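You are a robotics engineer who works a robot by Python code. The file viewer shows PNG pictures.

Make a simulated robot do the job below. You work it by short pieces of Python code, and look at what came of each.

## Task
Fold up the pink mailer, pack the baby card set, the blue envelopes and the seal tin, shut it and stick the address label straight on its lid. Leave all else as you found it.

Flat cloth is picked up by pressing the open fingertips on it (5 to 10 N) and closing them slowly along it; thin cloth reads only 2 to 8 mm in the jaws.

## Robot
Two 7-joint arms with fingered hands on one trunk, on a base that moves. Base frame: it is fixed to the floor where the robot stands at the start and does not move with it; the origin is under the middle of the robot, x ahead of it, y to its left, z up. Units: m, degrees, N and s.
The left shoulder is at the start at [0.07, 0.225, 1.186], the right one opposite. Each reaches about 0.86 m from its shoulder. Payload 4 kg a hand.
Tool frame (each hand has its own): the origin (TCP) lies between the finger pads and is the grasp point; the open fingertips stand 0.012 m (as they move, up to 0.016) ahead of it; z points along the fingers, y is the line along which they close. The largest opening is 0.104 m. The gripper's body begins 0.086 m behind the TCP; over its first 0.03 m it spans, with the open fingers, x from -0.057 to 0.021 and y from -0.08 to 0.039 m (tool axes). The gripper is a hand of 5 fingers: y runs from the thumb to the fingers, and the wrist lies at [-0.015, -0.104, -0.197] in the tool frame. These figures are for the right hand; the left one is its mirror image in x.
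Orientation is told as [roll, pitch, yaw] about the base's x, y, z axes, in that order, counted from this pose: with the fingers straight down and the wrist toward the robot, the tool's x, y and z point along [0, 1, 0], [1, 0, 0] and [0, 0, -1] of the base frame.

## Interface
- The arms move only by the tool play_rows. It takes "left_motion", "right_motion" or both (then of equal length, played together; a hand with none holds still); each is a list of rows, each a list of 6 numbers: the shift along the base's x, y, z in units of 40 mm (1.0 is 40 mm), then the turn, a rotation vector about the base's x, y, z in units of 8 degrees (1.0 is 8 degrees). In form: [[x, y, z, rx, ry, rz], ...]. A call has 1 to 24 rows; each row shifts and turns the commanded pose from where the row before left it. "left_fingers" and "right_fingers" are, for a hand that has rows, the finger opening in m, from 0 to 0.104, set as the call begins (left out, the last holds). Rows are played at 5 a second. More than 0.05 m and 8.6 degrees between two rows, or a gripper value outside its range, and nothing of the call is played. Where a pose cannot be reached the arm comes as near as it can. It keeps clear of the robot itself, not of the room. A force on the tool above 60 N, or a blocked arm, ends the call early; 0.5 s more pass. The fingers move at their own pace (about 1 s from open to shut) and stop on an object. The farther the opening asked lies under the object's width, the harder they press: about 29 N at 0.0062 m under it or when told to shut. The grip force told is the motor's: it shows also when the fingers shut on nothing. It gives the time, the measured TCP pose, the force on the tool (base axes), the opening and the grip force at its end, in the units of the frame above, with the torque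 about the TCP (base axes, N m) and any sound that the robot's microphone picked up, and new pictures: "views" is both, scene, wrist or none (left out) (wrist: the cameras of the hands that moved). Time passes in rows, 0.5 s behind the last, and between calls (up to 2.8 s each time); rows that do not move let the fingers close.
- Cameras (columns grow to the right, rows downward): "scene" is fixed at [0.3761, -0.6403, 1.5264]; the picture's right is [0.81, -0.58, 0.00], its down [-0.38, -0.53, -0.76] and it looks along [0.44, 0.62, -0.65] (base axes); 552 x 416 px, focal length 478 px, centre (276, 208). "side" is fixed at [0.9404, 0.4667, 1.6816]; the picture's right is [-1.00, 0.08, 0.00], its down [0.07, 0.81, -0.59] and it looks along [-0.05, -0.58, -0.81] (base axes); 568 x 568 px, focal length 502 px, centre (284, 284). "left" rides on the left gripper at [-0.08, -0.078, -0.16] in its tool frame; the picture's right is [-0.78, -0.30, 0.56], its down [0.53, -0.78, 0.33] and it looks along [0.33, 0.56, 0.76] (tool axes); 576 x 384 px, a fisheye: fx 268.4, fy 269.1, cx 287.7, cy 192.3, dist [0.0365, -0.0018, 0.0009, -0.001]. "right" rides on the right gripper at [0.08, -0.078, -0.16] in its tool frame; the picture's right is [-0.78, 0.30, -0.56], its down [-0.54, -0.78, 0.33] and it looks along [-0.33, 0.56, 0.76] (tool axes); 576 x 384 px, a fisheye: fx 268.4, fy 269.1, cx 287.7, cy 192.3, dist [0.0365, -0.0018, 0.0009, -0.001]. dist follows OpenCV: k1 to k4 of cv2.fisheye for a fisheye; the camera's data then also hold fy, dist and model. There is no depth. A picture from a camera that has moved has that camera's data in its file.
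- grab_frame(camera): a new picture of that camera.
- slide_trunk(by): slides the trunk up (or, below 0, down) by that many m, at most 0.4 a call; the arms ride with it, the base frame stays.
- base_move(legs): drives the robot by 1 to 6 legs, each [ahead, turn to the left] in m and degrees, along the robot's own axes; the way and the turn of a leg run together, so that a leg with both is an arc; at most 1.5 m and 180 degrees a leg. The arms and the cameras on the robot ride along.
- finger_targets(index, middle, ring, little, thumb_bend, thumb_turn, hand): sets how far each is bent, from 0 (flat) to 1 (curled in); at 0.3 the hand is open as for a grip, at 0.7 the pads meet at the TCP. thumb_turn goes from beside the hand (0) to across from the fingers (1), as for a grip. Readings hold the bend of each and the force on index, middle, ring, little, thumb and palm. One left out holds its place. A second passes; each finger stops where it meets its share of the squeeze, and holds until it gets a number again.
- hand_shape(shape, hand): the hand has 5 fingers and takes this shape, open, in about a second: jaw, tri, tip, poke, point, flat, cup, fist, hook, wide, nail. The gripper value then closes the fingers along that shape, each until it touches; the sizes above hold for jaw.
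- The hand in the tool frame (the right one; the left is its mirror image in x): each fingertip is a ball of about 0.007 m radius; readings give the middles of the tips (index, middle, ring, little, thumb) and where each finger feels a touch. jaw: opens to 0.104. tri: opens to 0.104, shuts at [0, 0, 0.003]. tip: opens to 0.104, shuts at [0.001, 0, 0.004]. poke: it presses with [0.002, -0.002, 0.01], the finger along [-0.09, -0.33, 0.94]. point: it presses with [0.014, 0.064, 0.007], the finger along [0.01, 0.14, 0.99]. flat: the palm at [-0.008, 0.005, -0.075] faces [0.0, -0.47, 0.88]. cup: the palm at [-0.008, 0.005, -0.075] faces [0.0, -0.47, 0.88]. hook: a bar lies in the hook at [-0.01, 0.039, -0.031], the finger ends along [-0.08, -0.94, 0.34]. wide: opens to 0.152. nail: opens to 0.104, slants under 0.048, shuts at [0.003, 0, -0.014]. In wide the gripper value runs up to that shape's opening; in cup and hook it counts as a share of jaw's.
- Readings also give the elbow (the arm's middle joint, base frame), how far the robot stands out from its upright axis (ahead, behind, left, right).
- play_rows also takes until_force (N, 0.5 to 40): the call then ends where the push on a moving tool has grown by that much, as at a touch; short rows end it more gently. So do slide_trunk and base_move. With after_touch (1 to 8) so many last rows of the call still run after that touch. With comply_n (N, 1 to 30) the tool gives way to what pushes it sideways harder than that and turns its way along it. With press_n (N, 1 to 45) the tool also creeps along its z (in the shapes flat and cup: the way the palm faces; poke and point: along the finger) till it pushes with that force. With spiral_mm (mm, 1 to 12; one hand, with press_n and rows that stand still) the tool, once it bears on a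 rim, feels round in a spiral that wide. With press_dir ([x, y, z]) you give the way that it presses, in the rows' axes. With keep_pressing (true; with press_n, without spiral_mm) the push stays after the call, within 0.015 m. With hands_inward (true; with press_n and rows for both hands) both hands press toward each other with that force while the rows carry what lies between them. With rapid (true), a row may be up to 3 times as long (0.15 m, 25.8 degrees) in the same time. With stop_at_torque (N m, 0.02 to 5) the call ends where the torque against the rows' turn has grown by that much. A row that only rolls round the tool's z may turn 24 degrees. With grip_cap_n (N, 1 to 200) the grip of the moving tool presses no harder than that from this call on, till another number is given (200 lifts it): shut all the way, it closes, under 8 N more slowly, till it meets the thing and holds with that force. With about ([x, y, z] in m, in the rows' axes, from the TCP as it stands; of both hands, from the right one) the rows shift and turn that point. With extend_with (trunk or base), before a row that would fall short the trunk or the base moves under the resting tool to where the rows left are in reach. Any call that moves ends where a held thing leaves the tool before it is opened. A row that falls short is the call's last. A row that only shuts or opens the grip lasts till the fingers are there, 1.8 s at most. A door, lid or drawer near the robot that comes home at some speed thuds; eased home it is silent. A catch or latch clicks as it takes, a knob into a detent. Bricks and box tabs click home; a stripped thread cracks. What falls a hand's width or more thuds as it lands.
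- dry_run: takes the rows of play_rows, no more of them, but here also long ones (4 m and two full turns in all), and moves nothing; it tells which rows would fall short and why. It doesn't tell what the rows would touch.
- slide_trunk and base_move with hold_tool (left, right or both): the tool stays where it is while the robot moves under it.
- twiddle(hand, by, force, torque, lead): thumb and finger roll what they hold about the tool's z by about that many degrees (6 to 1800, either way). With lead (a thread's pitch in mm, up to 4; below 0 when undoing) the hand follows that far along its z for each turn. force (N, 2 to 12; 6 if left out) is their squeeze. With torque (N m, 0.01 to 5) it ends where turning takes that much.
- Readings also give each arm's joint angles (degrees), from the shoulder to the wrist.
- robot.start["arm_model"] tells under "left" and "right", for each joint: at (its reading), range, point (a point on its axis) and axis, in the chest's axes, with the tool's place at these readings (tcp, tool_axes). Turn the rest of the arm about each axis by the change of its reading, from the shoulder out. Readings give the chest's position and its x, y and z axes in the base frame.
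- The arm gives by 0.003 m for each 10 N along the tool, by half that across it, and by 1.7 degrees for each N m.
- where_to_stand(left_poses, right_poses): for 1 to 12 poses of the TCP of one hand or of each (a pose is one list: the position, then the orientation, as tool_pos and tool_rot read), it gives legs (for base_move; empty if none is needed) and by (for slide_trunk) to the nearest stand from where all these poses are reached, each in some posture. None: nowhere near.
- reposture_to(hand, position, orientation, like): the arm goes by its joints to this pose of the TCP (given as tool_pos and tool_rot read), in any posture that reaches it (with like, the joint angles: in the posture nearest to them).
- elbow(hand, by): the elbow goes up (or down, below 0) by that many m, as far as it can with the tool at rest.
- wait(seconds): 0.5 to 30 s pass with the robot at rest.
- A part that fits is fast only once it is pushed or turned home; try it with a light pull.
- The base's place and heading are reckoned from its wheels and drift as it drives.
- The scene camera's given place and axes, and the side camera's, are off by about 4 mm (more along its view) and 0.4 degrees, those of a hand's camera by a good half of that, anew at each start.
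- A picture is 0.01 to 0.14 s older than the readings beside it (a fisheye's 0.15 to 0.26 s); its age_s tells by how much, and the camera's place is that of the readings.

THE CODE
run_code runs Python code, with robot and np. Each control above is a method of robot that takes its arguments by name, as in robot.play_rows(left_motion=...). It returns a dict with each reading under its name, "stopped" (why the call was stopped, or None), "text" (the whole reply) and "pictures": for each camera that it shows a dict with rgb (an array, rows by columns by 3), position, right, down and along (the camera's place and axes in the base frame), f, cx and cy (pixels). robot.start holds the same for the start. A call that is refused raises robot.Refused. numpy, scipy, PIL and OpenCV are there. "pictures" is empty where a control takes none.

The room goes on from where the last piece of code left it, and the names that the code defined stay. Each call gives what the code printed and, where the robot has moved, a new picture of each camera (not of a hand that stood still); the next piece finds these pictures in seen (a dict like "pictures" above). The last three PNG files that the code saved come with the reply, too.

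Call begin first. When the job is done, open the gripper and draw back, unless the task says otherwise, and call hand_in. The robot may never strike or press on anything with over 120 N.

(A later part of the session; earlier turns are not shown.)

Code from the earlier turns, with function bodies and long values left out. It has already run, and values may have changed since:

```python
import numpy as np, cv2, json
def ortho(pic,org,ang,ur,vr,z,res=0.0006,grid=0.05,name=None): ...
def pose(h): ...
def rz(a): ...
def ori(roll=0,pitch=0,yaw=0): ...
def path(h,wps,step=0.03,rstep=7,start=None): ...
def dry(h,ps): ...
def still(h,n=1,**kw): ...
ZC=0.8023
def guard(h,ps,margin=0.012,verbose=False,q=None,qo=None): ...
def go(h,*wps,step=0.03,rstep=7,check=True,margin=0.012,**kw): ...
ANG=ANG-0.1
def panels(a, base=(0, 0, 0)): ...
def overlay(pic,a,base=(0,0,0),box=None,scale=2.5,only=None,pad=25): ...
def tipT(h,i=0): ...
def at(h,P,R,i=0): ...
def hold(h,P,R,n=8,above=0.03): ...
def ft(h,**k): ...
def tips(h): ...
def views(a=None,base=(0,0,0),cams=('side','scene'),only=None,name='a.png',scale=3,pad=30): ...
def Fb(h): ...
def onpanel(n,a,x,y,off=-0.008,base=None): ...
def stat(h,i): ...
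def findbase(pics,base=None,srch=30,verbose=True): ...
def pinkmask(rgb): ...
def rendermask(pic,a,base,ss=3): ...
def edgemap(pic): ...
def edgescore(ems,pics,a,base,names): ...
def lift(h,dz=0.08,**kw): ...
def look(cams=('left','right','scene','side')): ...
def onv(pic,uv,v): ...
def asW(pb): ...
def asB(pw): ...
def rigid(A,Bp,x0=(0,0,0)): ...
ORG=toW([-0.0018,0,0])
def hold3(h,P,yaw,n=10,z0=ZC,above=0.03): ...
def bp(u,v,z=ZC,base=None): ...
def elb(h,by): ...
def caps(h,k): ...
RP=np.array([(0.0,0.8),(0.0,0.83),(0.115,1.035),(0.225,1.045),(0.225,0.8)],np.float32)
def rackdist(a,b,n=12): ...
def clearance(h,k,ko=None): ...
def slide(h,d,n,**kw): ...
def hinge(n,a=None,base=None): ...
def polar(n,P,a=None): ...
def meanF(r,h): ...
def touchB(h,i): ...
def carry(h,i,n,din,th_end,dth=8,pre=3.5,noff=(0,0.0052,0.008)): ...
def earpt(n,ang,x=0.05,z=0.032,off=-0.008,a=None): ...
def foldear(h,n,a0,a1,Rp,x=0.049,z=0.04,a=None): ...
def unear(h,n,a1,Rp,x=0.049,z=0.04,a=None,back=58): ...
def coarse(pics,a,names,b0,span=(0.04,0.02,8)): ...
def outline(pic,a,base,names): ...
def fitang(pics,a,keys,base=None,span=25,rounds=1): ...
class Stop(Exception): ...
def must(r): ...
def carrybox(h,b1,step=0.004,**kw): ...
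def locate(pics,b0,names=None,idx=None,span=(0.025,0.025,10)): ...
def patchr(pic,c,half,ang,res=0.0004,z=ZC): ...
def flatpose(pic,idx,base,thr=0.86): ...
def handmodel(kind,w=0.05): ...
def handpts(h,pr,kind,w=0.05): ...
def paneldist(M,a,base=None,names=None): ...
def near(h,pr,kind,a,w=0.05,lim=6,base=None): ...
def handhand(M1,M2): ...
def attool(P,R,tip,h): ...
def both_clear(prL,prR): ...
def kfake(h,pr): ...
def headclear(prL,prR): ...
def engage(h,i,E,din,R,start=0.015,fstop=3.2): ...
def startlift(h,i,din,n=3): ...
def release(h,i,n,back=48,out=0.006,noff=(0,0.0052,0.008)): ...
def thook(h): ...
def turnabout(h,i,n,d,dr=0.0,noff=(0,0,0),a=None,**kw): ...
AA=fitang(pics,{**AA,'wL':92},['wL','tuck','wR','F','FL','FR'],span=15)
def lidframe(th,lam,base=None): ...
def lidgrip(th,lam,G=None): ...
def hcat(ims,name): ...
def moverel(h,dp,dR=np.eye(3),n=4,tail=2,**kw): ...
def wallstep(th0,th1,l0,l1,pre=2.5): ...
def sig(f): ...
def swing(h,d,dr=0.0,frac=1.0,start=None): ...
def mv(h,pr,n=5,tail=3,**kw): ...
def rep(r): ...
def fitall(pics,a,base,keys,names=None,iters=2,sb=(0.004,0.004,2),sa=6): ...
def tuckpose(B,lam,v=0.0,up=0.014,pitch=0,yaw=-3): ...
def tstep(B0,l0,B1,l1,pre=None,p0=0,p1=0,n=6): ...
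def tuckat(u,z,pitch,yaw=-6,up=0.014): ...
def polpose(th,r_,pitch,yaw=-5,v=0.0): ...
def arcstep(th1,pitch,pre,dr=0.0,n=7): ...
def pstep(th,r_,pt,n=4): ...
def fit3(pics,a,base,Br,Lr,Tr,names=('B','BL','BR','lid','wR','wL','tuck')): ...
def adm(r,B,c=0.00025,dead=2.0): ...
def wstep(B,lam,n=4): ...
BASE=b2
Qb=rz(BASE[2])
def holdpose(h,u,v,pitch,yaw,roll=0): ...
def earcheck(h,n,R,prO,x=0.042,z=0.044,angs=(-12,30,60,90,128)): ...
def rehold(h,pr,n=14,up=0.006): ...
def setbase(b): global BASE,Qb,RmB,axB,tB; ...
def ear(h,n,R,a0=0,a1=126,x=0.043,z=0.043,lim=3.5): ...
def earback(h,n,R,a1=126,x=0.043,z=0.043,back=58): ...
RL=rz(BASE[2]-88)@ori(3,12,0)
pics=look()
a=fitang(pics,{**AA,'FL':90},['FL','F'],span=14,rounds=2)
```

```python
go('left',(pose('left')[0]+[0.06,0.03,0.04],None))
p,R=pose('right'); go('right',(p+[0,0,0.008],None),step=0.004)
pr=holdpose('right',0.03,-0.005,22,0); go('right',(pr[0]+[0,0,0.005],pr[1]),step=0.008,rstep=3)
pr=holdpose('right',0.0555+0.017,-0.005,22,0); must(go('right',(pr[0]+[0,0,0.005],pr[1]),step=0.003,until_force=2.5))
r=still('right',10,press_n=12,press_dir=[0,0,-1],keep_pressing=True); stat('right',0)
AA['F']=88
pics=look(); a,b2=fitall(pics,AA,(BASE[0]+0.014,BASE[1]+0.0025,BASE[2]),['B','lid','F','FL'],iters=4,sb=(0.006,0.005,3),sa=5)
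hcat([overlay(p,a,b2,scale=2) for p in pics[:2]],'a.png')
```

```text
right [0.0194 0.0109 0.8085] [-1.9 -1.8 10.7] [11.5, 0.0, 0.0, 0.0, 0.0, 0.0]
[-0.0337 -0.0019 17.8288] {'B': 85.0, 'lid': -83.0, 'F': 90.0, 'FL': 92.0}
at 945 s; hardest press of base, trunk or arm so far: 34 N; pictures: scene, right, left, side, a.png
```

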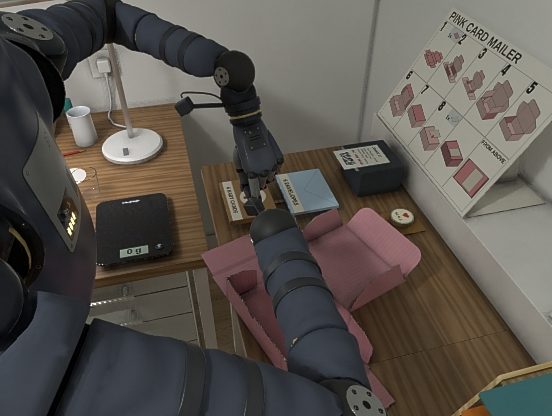

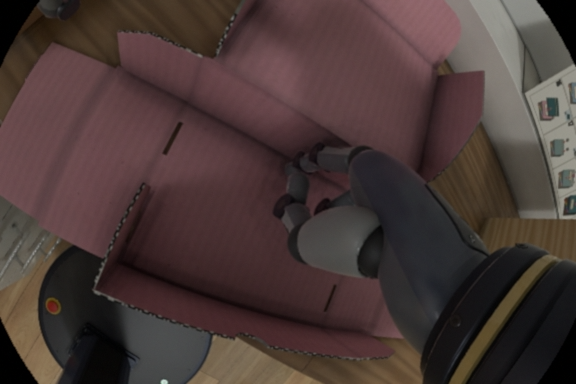

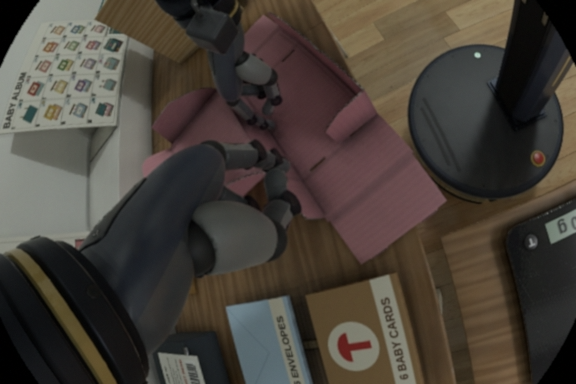

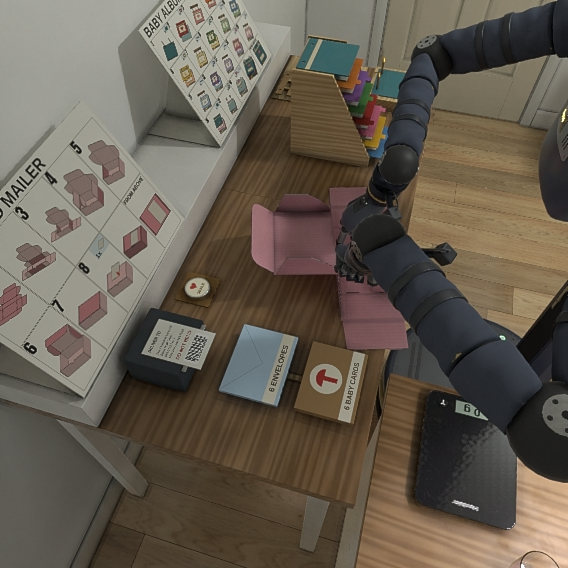

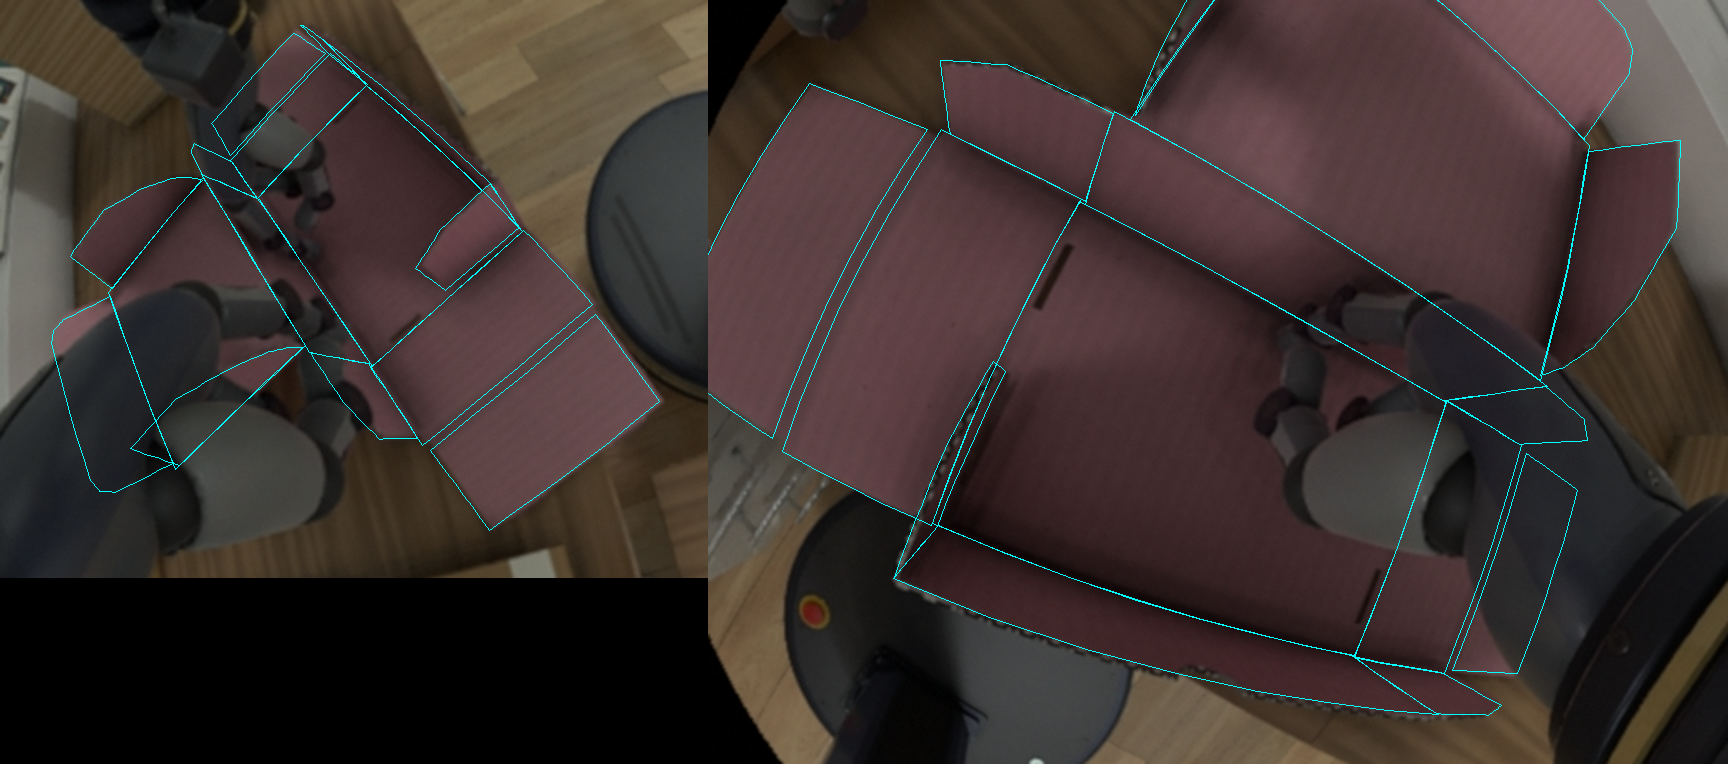

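```python
setbase(b2); AA.update(a)
RL=rz(BASE[2]-78)@ori(0,12,0); earcheck('left','BL',RL,pose('right'),angs=(-18,30,60,90,123))
```

```text
BL -18 (80, ('palm', 'table'), np.float64(0.0), np.float64(0.0)) {'BL': (np.float64(-1.5), 'I2.0')} 126 {'base': (np.float64(-0.0), 'I3.0'), 'B': (np.float64(3.5), 'I2.0')}
BL 30 (80, ('palm', 'table'), np.float64(0.0), np.float64(0.0)) {'BL': (np.float64(-0.5), 'I3.0')} 116 {'base': (np.float64(-0.0), 'I3.0'), 'B': (np.float64(3.5), 'I2.0')}
BL 60 (69, ('palm', 'right cam'), np.float64(0.0), np.float64(0.0)) {'BL': (np.float64(-0.5), 'I3.0')} 100 {'base': (np.float64(-0.0), 'I3.0'), 'B': (np.float64(3.5), 'I2.0')}
BL 90 (52, ('palm', 'right cam'), np.float64(0.0), np.float64(0.0)) {'BL': (np.float64(-0.5), 'I3.0')} 79 {'base': (np.float64(-0.0), 'I3.0'), 'B': (np.float64(3.5), 'I2.0')}
BL 123 (38, ('palm', 'right cam'), np.float64(0.0001), np.float64(0.0)) {'BL': (np.float64(-0.5), 'I3.0')} 56 {'base': (np.float64(-0.0), 'I3.0'), 'B': (np.float64(3.5), 'I2.0')}
at 945 s; hardest press of base, trunk or arm so far: 34 N; pictures: none, as the robot has not moved
```

```python
ear('left','BL',RL,a0=-5,a1=123)
pics=look(('left','right')); a=fitang(pics,{**AA,'BL':124},['BL','B'],span=12); im0=overlay(pics[1],a,BASE,scale=2)
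earback('left','BL',RL,123)
pics=look(); a=fitang(pics,{**AA,'BL':88},['BL','B','lid'],span=14,rounds=2); AA.update(a)
hcat([im0,overlay(pics[1],a,BASE,scale=2)],'a.png')
```

```text
21 [ 0.5  0.2 -0. ] [0.8, 0.1, 0.0, 0.0, 0.0] [12.9, 0.0, 0.0, 0.0, 0.1]
46 [0.3 0.4 0.2] [0.7, 0.0, 0.0, 0.1, 0.1] [11.0, 0.0, 0.0, 0.0, 0.0]
72 [0.3 0.4 0.1] [0.5, 0.0, 0.0, 0.0, 0.0] [9.4, 0.0, 0.1, 0.1, 0.1]
97 [-0.2  0.7  0.4] [0.5, 0.0, 0.0, 0.0, 0.0] [12.3, 0.1, 0.0, 0.1, 0.1]
123 [-0.1  0.2  0.5] [0.5, 0.0, 0.1, 0.0, 0.1] [11.6, 0.1, 0.0, 0.1, 0.0]
{'BL': 122.0, 'B': 82.0}
{'BL': 84.0, 'B': 81.0, 'lid': -81.0}
at 964 s; hardest press of base, trunk or arm so far: 34 N; pictures: scene, right, left, side, a.png
```

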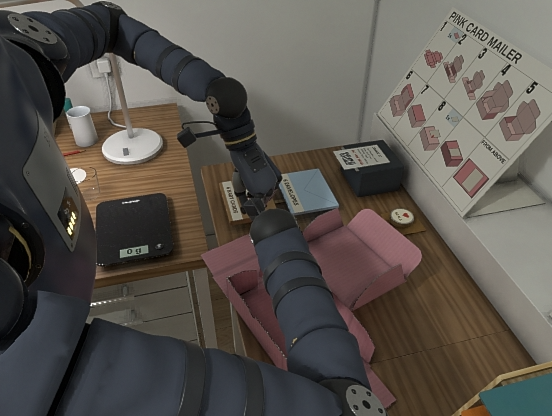

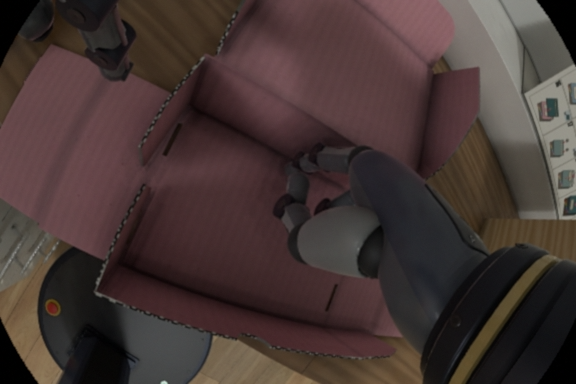

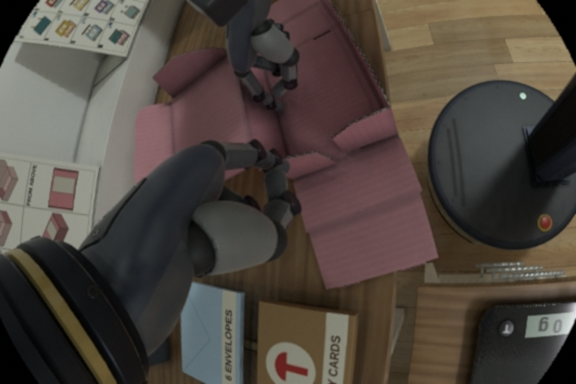

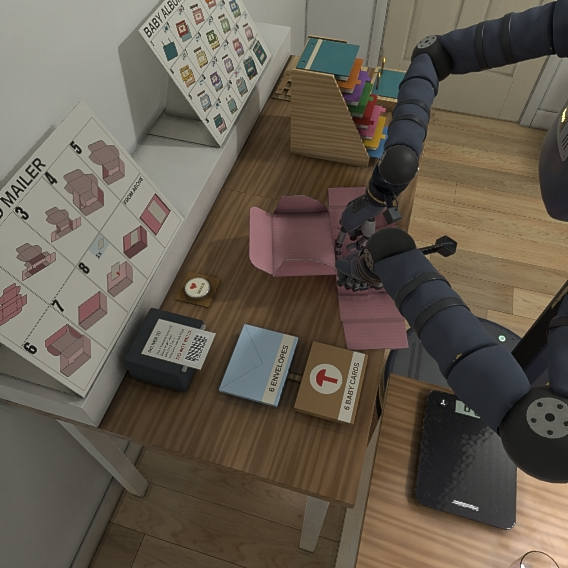

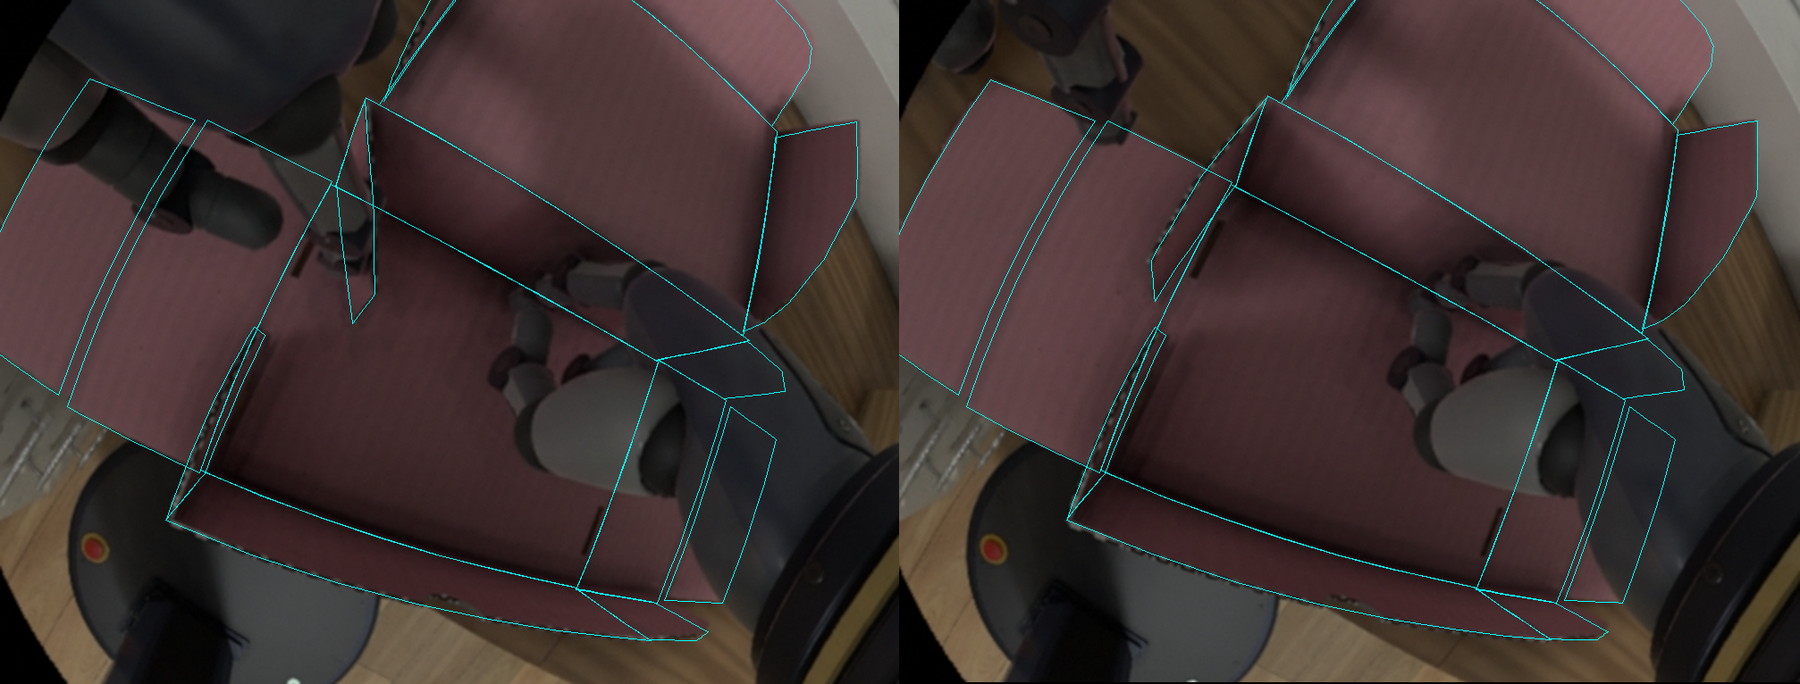

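```python
p,R=pose('right'); go('right',(p+Qb@np.array([-0.012,0,0.01]),None),step=0.005); lift('right',0.09)
prL=holdpose('left',0.005,0.0,19,-30)
print(near('left',prL,'point',AA,lim=10))
for n,yaw in(('FR',50),('FR',70),('BR',40),('BR',60)):
    print(yaw); earcheck('right',n,rz(BASE[2]+yaw)@ori(0,12,0),prL,angs=(-18,45,90,123))
```

```text
{'base': (np.float64(-1.5), 'I3.0')}
50
FR -18 (79, ('palm', 'table'), np.float64(0.0), np.float64(0.0)) {'FR': (np.float64(-2.1), 'I2.0')} 137 {'base': (np.float64(-1.5), 'I3.0')}
FR 45 (79, ('palm', 'table'), np.float64(0.0), np.float64(0.0)) {'FR': (np.float64(-0.5), 'I3.0')} 123 {'base': (np.float64(-1.5), 'I3.0')}
FR 90 (69, ('cam', 'right cam'), np.float64(0.0), np.float64(0.0)) {'FR': (np.float64(-0.5), 'I3.0')} 92 {'base': (np.float64(-1.5), 'I3.0')}
FR 123 (47, ('cam', 'right cam'), np.float64(0.0), np.float64(0.0)) {'FR': (np.float64(-0.5), 'I3.0')} 70 {'base': (np.float64(-1.5), 'I3.0')}
70
FR -18 (79, ('palm', 'table'), np.float64(0.0), np.float64(0.0)) {'FR': (np.float64(-2.9), 'I2.0')} 137 {'base': (np.float64(-1.5), 'I3.0')}
FR 45 (77, ('wrist', 'rack'), np.float64(0.0), np.float64(0.0001)) {'FR': (np.float64(-0.5), 'I3.0')} 123 {'base': (np.float64(-1.5), 'I3.0')}
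FR 90 (79, ('palm', 'table'), np.float64(0.0), np.float64(0.0)) {'FR': (np.float64(-0.5), 'I3.0')} 92 {'base': (np.float64(-1.5), 'I3.0')}
FR 123 (79, ('cam', 'right cam'), np.float64(0.0), np.float64(0.0001)) {'FR': (np.float64(-0.5), 'I3.0')} 70 {'base': (np.float64(-1.5), 'I3.0')}
40
BR -18 (65, ('fore2', 'rack'), np.float64(0.0), np.float64(0.0)) {'BR': (np.float64(-4.1), 'I2.0')} 143 {'base': (np.float64(-1.5), 'I3.0')}
BR 45 (74, ('cam', 'right cam'), np.float64(0.0), np.float64(0.0)) {'BR': (np.float64(-0.8), 'I2.0')} 122 {'base': (np.float64(-1.5), 'I3.0')}
BR 90 (44, ('cam', 'right cam'), np.float64(0.0), np.float64(0.0)) {'BR': (np.float64(-0.5), 'I3.0')} 91 {'base': (np.float64(-1.5), 'I3.0')}
BR 123 (21, ('cam', 'right cam'), np.float64(0.0), np.float64(0.0001)) {'BR': (np.float64(-0.5), 'I3.0')} 69 {'base': (np.float64(-1.5), 'I3.0')}
60
BR -18 (37, ('fore2', 'rack'), np.float64(0.0), np.float64(0.0)) {'BR': (np.float64(-3.2), 'I2.0')} 143 {'base': (np.float64(-1.5), 'I3.0')}
BR 45 (55, ('wrist', 'rack'), np.float64(0.0), np.float64(0.0)) {'BR': (np.float64(-0.5), 'I3.0')} 122 {'base': (np.float64(-1.5), 'I3.0')}
BR 90 (79, ('palm', 'table'), np.float64(0.0), np.float64(0.0)) {'BR': (np.float64(-0.5), 'I3.0')} 91 {'base': (np.float64(-1.5), 'I3.0')}
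BR 123 (64, ('cam', 'right cam'), np.float64(0.0), np.float64(0.0)) {'BR': (np.float64(-0.5), 'I3.0')} 69 {'base': (np.float64(-1.5), 'I3.0')}
at 966 s; hardest press of base, trunk or arm so far: 34 N; pictures: scene, right, side
```

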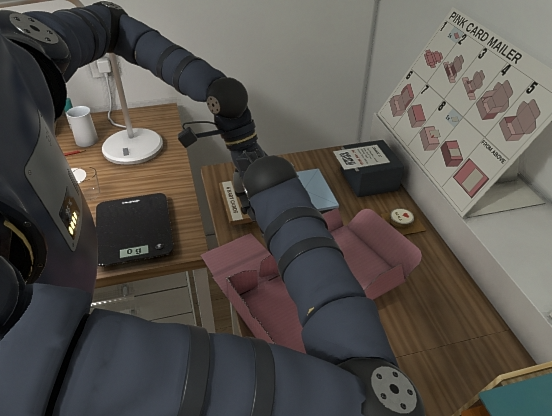

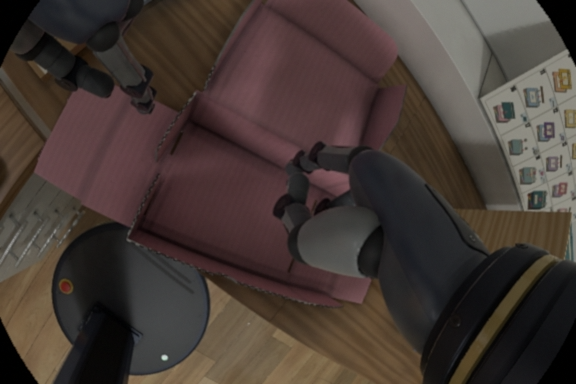

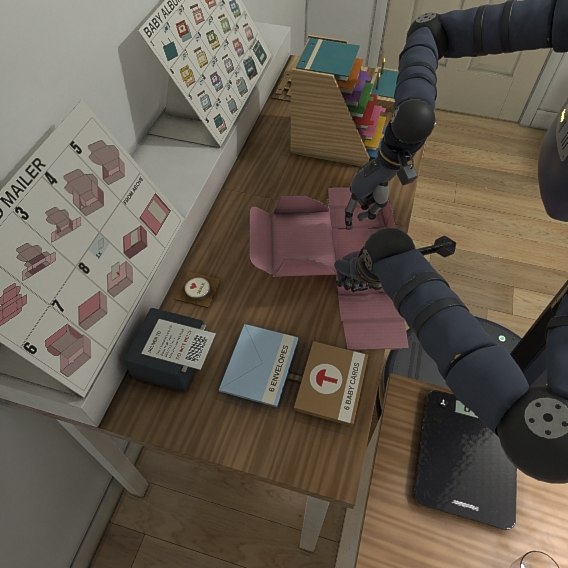

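```python
RR=rz(BASE[2]+55)@ori(0,12,0)
go('right',at('right',earpt('FR',-20,0.043,0.043)+[0,0,0.075],RR),step=0.025)
go('left',(pose('left')[0]+[0,0,0.02],None),(prL[0]+[0,0,0.1],prL[1]),step=0.025)
hold('left',bp(0.005,0.0),prL[1],n=12)
pics=look(); a,b2=fitall(pics,AA,BASE,['B','lid','F','FL','BL','FR','BR'],iters=3,sa=5)
hcat([overlay(p,a,b2,scale=2) for p in pics[:2]],'a.png')
```

```text
hold [-0.03   -0.0004  0.8089] [-4.1  2.6 11.9] [12.9, 0.1, 0.0, 0.0, 0.1, 0.1]
[-0.0342 -0.0044 18.0788] {'B': 80.0, 'lid': -80.0, 'F': 89.0, 'FL': 94.0, 'BL': 80.0, 'FR': -2.0, 'BR': 1.0}
at 977 s; hardest press of base, trunk or arm so far: 34 N; pictures: scene, right, left, side, a.png
```

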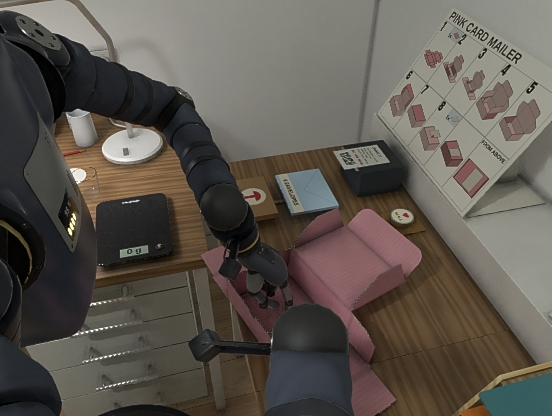

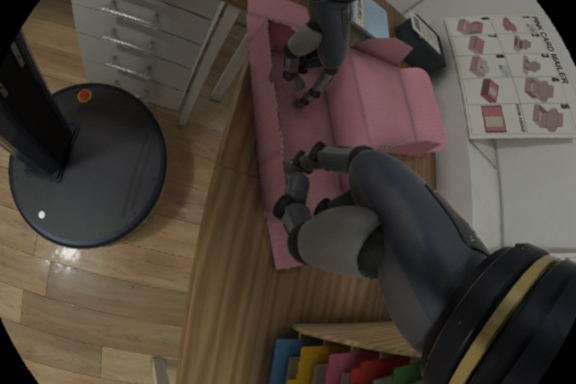

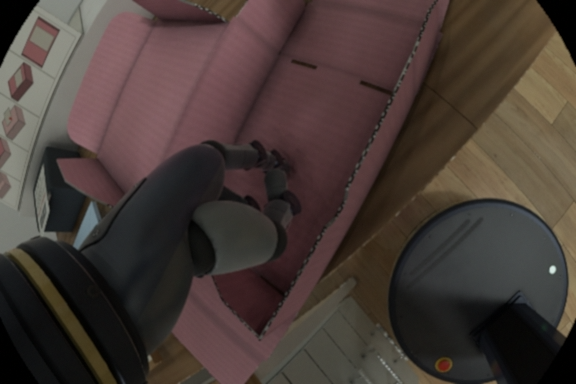

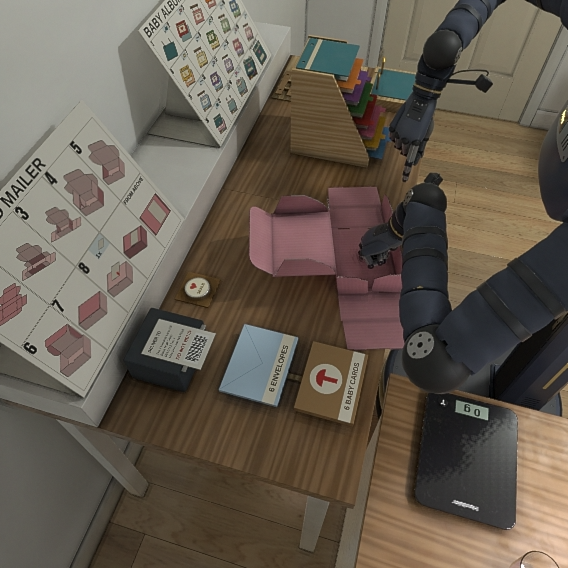

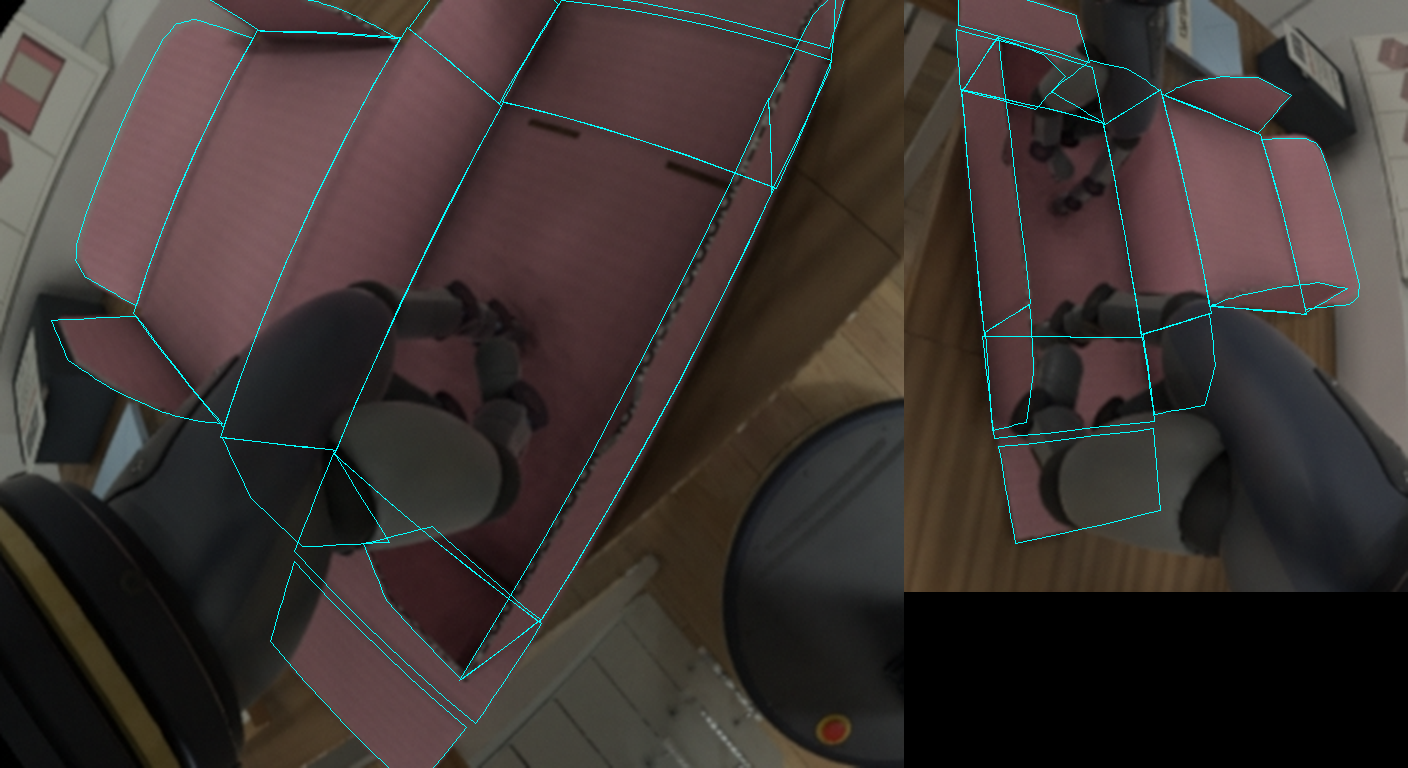

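```python
setbase((-0.034,-0.003,18.0)); AA.update({'B':81,'lid':-81,'F':90,'FL':92,'BL':83})
ear('right','FR',RR,a0=-6,a1=125,z=0.038,lim=2.5)
pics=look(('left','right')); a=fitang(pics,{**AA,'FR':125},['FR','F'],span=12); im0=overlay(pics[0],a,BASE,scale=2)
earback('right','FR',RR,125,z=0.038)
pics=look(); a=fitang(pics,{**AA,'FR':88},['FR','F'],span=14,rounds=2); AA.update(a)
hcat([im0,overlay(pics[0],a,BASE,scale=2)],'a.png')
```

```text
20 [-0.4 -0.1  0.4] [0.1, 0.0, 0.0, 0.0, 0.0] [11.1, 0.0, 0.0, 0.1, 0.0]
46 [-0.2 -0.4  0.2] [0.5, 0.1, 0.0, 0.0, 0.0] [12.3, 0.0, 0.0, 0.0, 0.1]
73 [ 0.  -0.5  0. ] [0.5, 0.0, 0.0, 0.1, 0.0] [12.3, 0.0, 0.1, 0.1, 0.0]
99 [ 0.1 -0.6 -0.1] [0.5, 0.0, 0.0, 0.0, 0.0] [11.1, 0.1, 0.1, 0.1, 0.0]
125 [ 0.2 -0.5  0.5] [0.6, 0.0, 0.0, 0.1, 0.0] [10.8, 0.0, 0.0, 0.0, 0.0]
{'FR': 125.0, 'F': 90.0}
{'FR': 85.0, 'F': 90.0}
at 997 s; hardest press of base, trunk or arm so far: 34 N; pictures: scene, right, left, side, a.png
```

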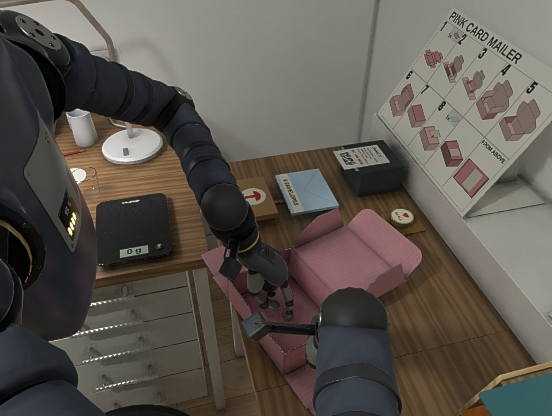

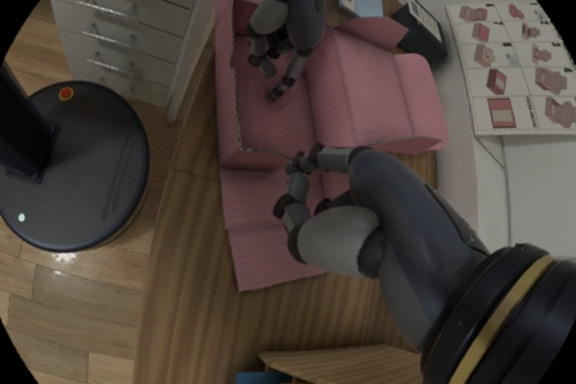

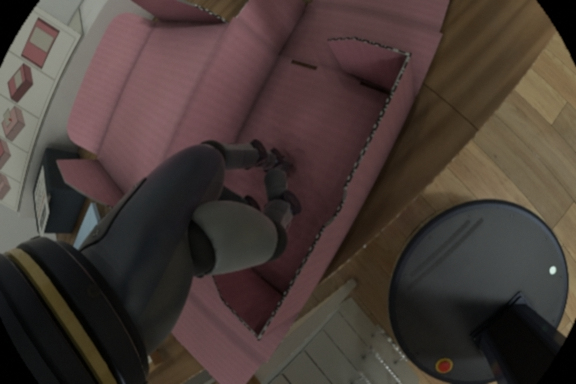

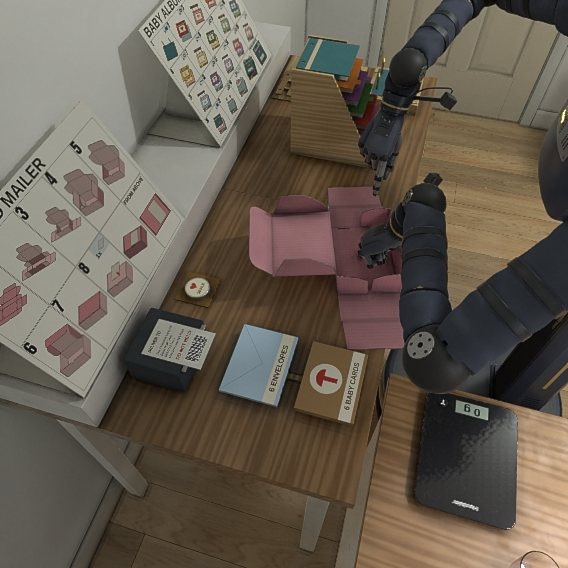

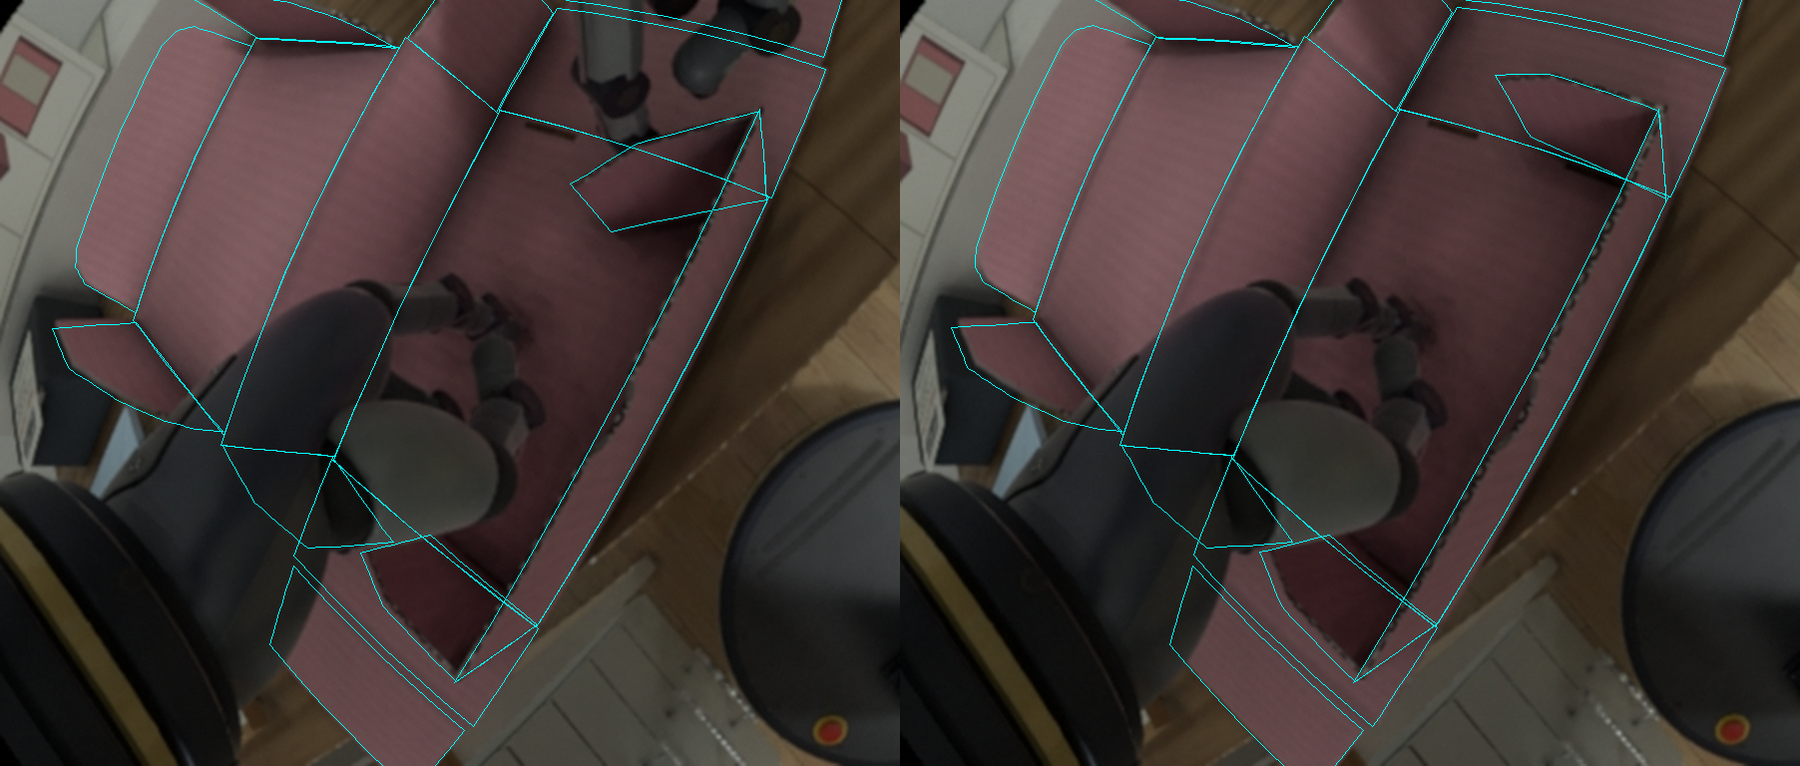

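```python
RR=rz(BASE[2]+55)@ori(0,12,0); AA['B']=83
earcheck('right','BR',RR,pose('left'),x=0.048,z=0.033,angs=(-22,0,45,90,126))
go('right',(pose('right')[0]+[0,0,0.02],None))
ear('right','BR',RR,a0=-10,a1=127,x=0.048,z=0.033,lim=2.5)
pics=look(('left','right')); a=fitang(pics,{**AA,'BR':125},['BR','B'],span=12); im0=overlay(pics[0],a,BASE,scale=2)
earback('right','BR',RR,127,x=0.048,z=0.033); lift('right',0.02)
pics=look(); a=fitang(pics,{**AA,'BR':86},['BR','B','lid'],span=14,rounds=2); AA.update(a)
hcat([im0,overlay(pics[0],a,BASE,scale=2)],'a.png')
```

```text
BR -22 (33, ('fore2', 'rack'), np.float64(0.0), np.float64(0.0)) {'BR': (np.float64(-4.8), 'I1.8')} 147 {'base': (np.float64(-0.6), 'I3.0')}
BR 0 (35, ('fore2', 'rack'), np.float64(0.0), np.float64(0.0)) {'BR': (np.float64(-3.7), 'I1.8')} 144 {'base': (np.float64(-0.6), 'I3.0')}
BR 45 (54, ('wrist', 'rack'), np.float64(0.0), np.float64(0.0)) {'BR': (np.float64(-0.9), 'I2.0')} 124 {'base': (np.float64(-0.6), 'I3.0')}
BR 90 (79, ('palm', 'table'), np.float64(0.0), np.float64(0.0)) {'BR': (np.float64(-0.5), 'I3.0')} 90 {'base': (np.float64(-0.6), 'I3.0')}
BR 126 (51, ('cam', 'right cam'), np.float64(0.0), np.float64(0.0)) {'BR': (np.float64(-0.5), 'I3.0')} 61 {'base': (np.float64(-0.6), 'I3.0')}
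16 [ 0.2 -0.2  0.2] [0.3, 0.1, 0.0, 0.1, 0.0] [12.4, 0.0, 0.0, 0.0, 0.0]
50 [ 0.5 -0.4 -0.1] [0.6, 0.1, 0.1, 0.0, 0.0] [13.1, 0.0, 0.1, 0.0, 0.0]
76 [ 0.5 -0.4 -0.1] [0.5, 0.0, 0.0, 0.0, 0.0] [12.5, 0.0, 0.0, 0.0, 0.0]
101 [ 0.1 -0.3  0.2] [0.4, 0.0, 0.0, 0.1, 0.1] [12.2, 0.1, 0.0, 0.1, 0.0]
127 [-0.2 -0.4  0.1] [0.5, 0.1, 0.1, 0.0, 0.0] [11.6, 0.0, 0.0, 0.0, 0.0]
{'BR': 129.0, 'B': 85.0}
{'BR': 92.0, 'B': 84.0, 'lid': -81.0}
at 1020 s; hardest press of base, trunk or arm so far: 34 N; pictures: scene, right, side, a.png
```

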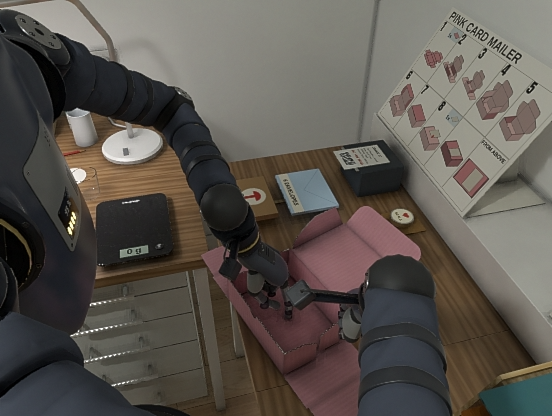

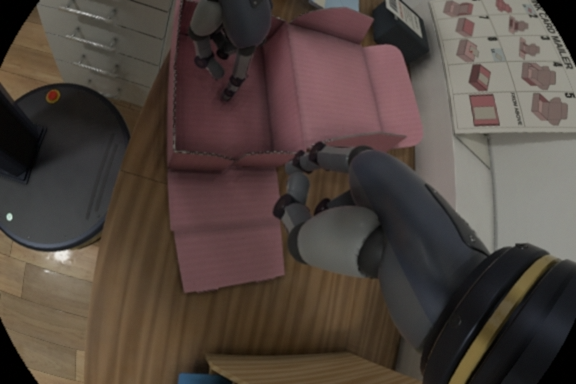

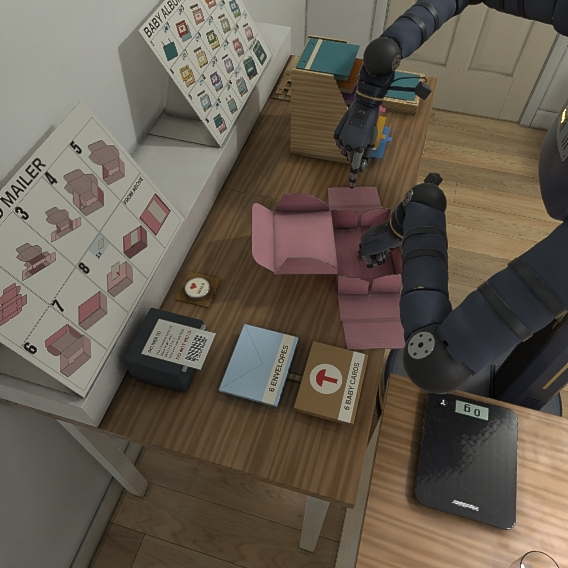

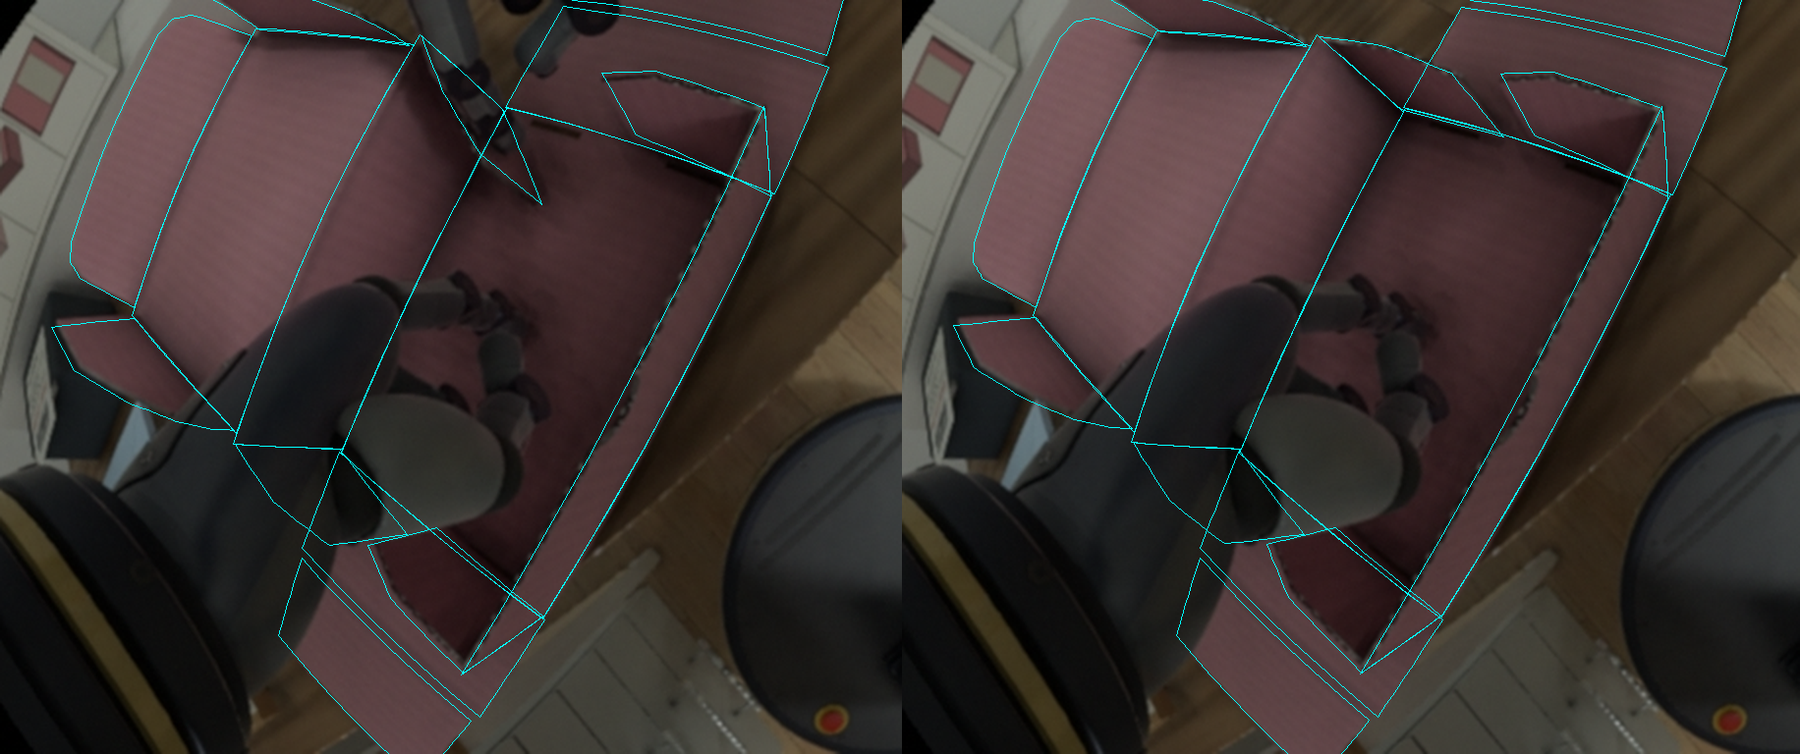

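```python
print(RP)
AA.update({'B':84,'lid':-81,'BR':90})
go('right',(pose('right')[0]+[-0.02,0,0.02],None)); thook('right')
TH=(1,-28,-15)
for u in(0,-0.05):
  for yaw in(90,75,60):
    for pt in(0,10):
        R=rz(BASE[2]+yaw)@ori(0,pt,0); out=[]
        for th,r_ in((0,0.146),(30,0.137),(65,0.137)):
            P=bp(u,-0.0955-r_*np.cos(np.radians(th)),ZC+0.006+r_*np.sin(np.radians(th))); pr=attool(P,R,TH,'right'); c=both_clear(pose('left'),pr); out.append((c[0],c[1],float(c[3])))
        print(u,yaw,pt,out)
im=ortho(pics[1],ORG,ANG,(-0.08,0.14),(-0.28,-0.05),ZC,res=0.0003,name='a.png')
```

```text
[[0.    0.8  ]
 [0.    0.83 ]
 [0.115 1.035]
 [0.225 1.045]
 [0.225 0.8  ]]
right [0.95, 0.93, 0.95, 0.96, 0.43, 1.0] [[5, -12, -48], [-9, -4, -47], [-25, -7, -55], [-36, -9, -62], [0, -28, -16]]
0 90 0 [(-33, ('wrist', 'rack'), 0.0), (14, ('fore2', 'rack'), 0.0), (78, ('palm', 'table'), 0.0001)]
0 90 10 [(-4, ('fore2', 'rack'), 0.0), (44, ('fore2', 'rack'), 0.0), (78, ('palm', 'table'), 0.0)]
0 75 0 [(-24, ('wrist', 'rack'), 0.0), (24, ('wrist', 'rack'), 0.0), (78, ('palm', 'table'), 0.0)]
0 75 10 [(-2, ('wrist', 'rack'), 0.0), (46, ('wrist', 'rack'), 0.0), (78, ('palm', 'table'), 0.0)]
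0 60 0 [(-16, ('wrist', 'rack'), 0.0), (32, ('wrist', 'rack'), 0.0), (78, ('palm', 'table'), 0.0)]
0 60 10 [(1, ('wrist', 'rack'), 0.0001), (48, ('wrist', 'rack'), 0.0), (78, ('palm', 'table'), 0.0001)]
-0.05 90 0 [(0, ('wrist', 'rack'), 0.0), (47, ('wrist', 'rack'), 0.0), (54, ('cam', 'right palm'), 0.0)]
-0.05 90 10 [(19, ('wrist', 'rack'), 0.0), (68, ('wrist', 'rack'), 0.0), (46, ('cam', 'right palm'), 0.0)]
-0.05 75 0 [(5, ('wrist', 'rack'), 0.0), (52, ('wrist', 'rack'), 0.0), (63, ('cam', 'right palm'), 0.0)]
-0.05 75 10 [(18, ('wrist', 'rack'), 0.0), (67, ('wrist', 'rack'), 0.0001), (57, ('cam', 'right palm'), 0.0)]
-0.05 60 0 [(11, ('palm2', 'rack'), 0.0001), (59, ('wrist', 'rack'), 0.0), (75, ('cam', 'right palm'), 0.0)]
-0.05 60 10 [(19, ('wrist', 'rack'), 0.0), (67, ('wrist', 'rack'), 0.0), (72, ('cam', 'right palm'), 0.0)]
at 1027 s; hardest press of base, trunk or arm so far: 34 N; pictures: scene, right, left, side, a.png
```

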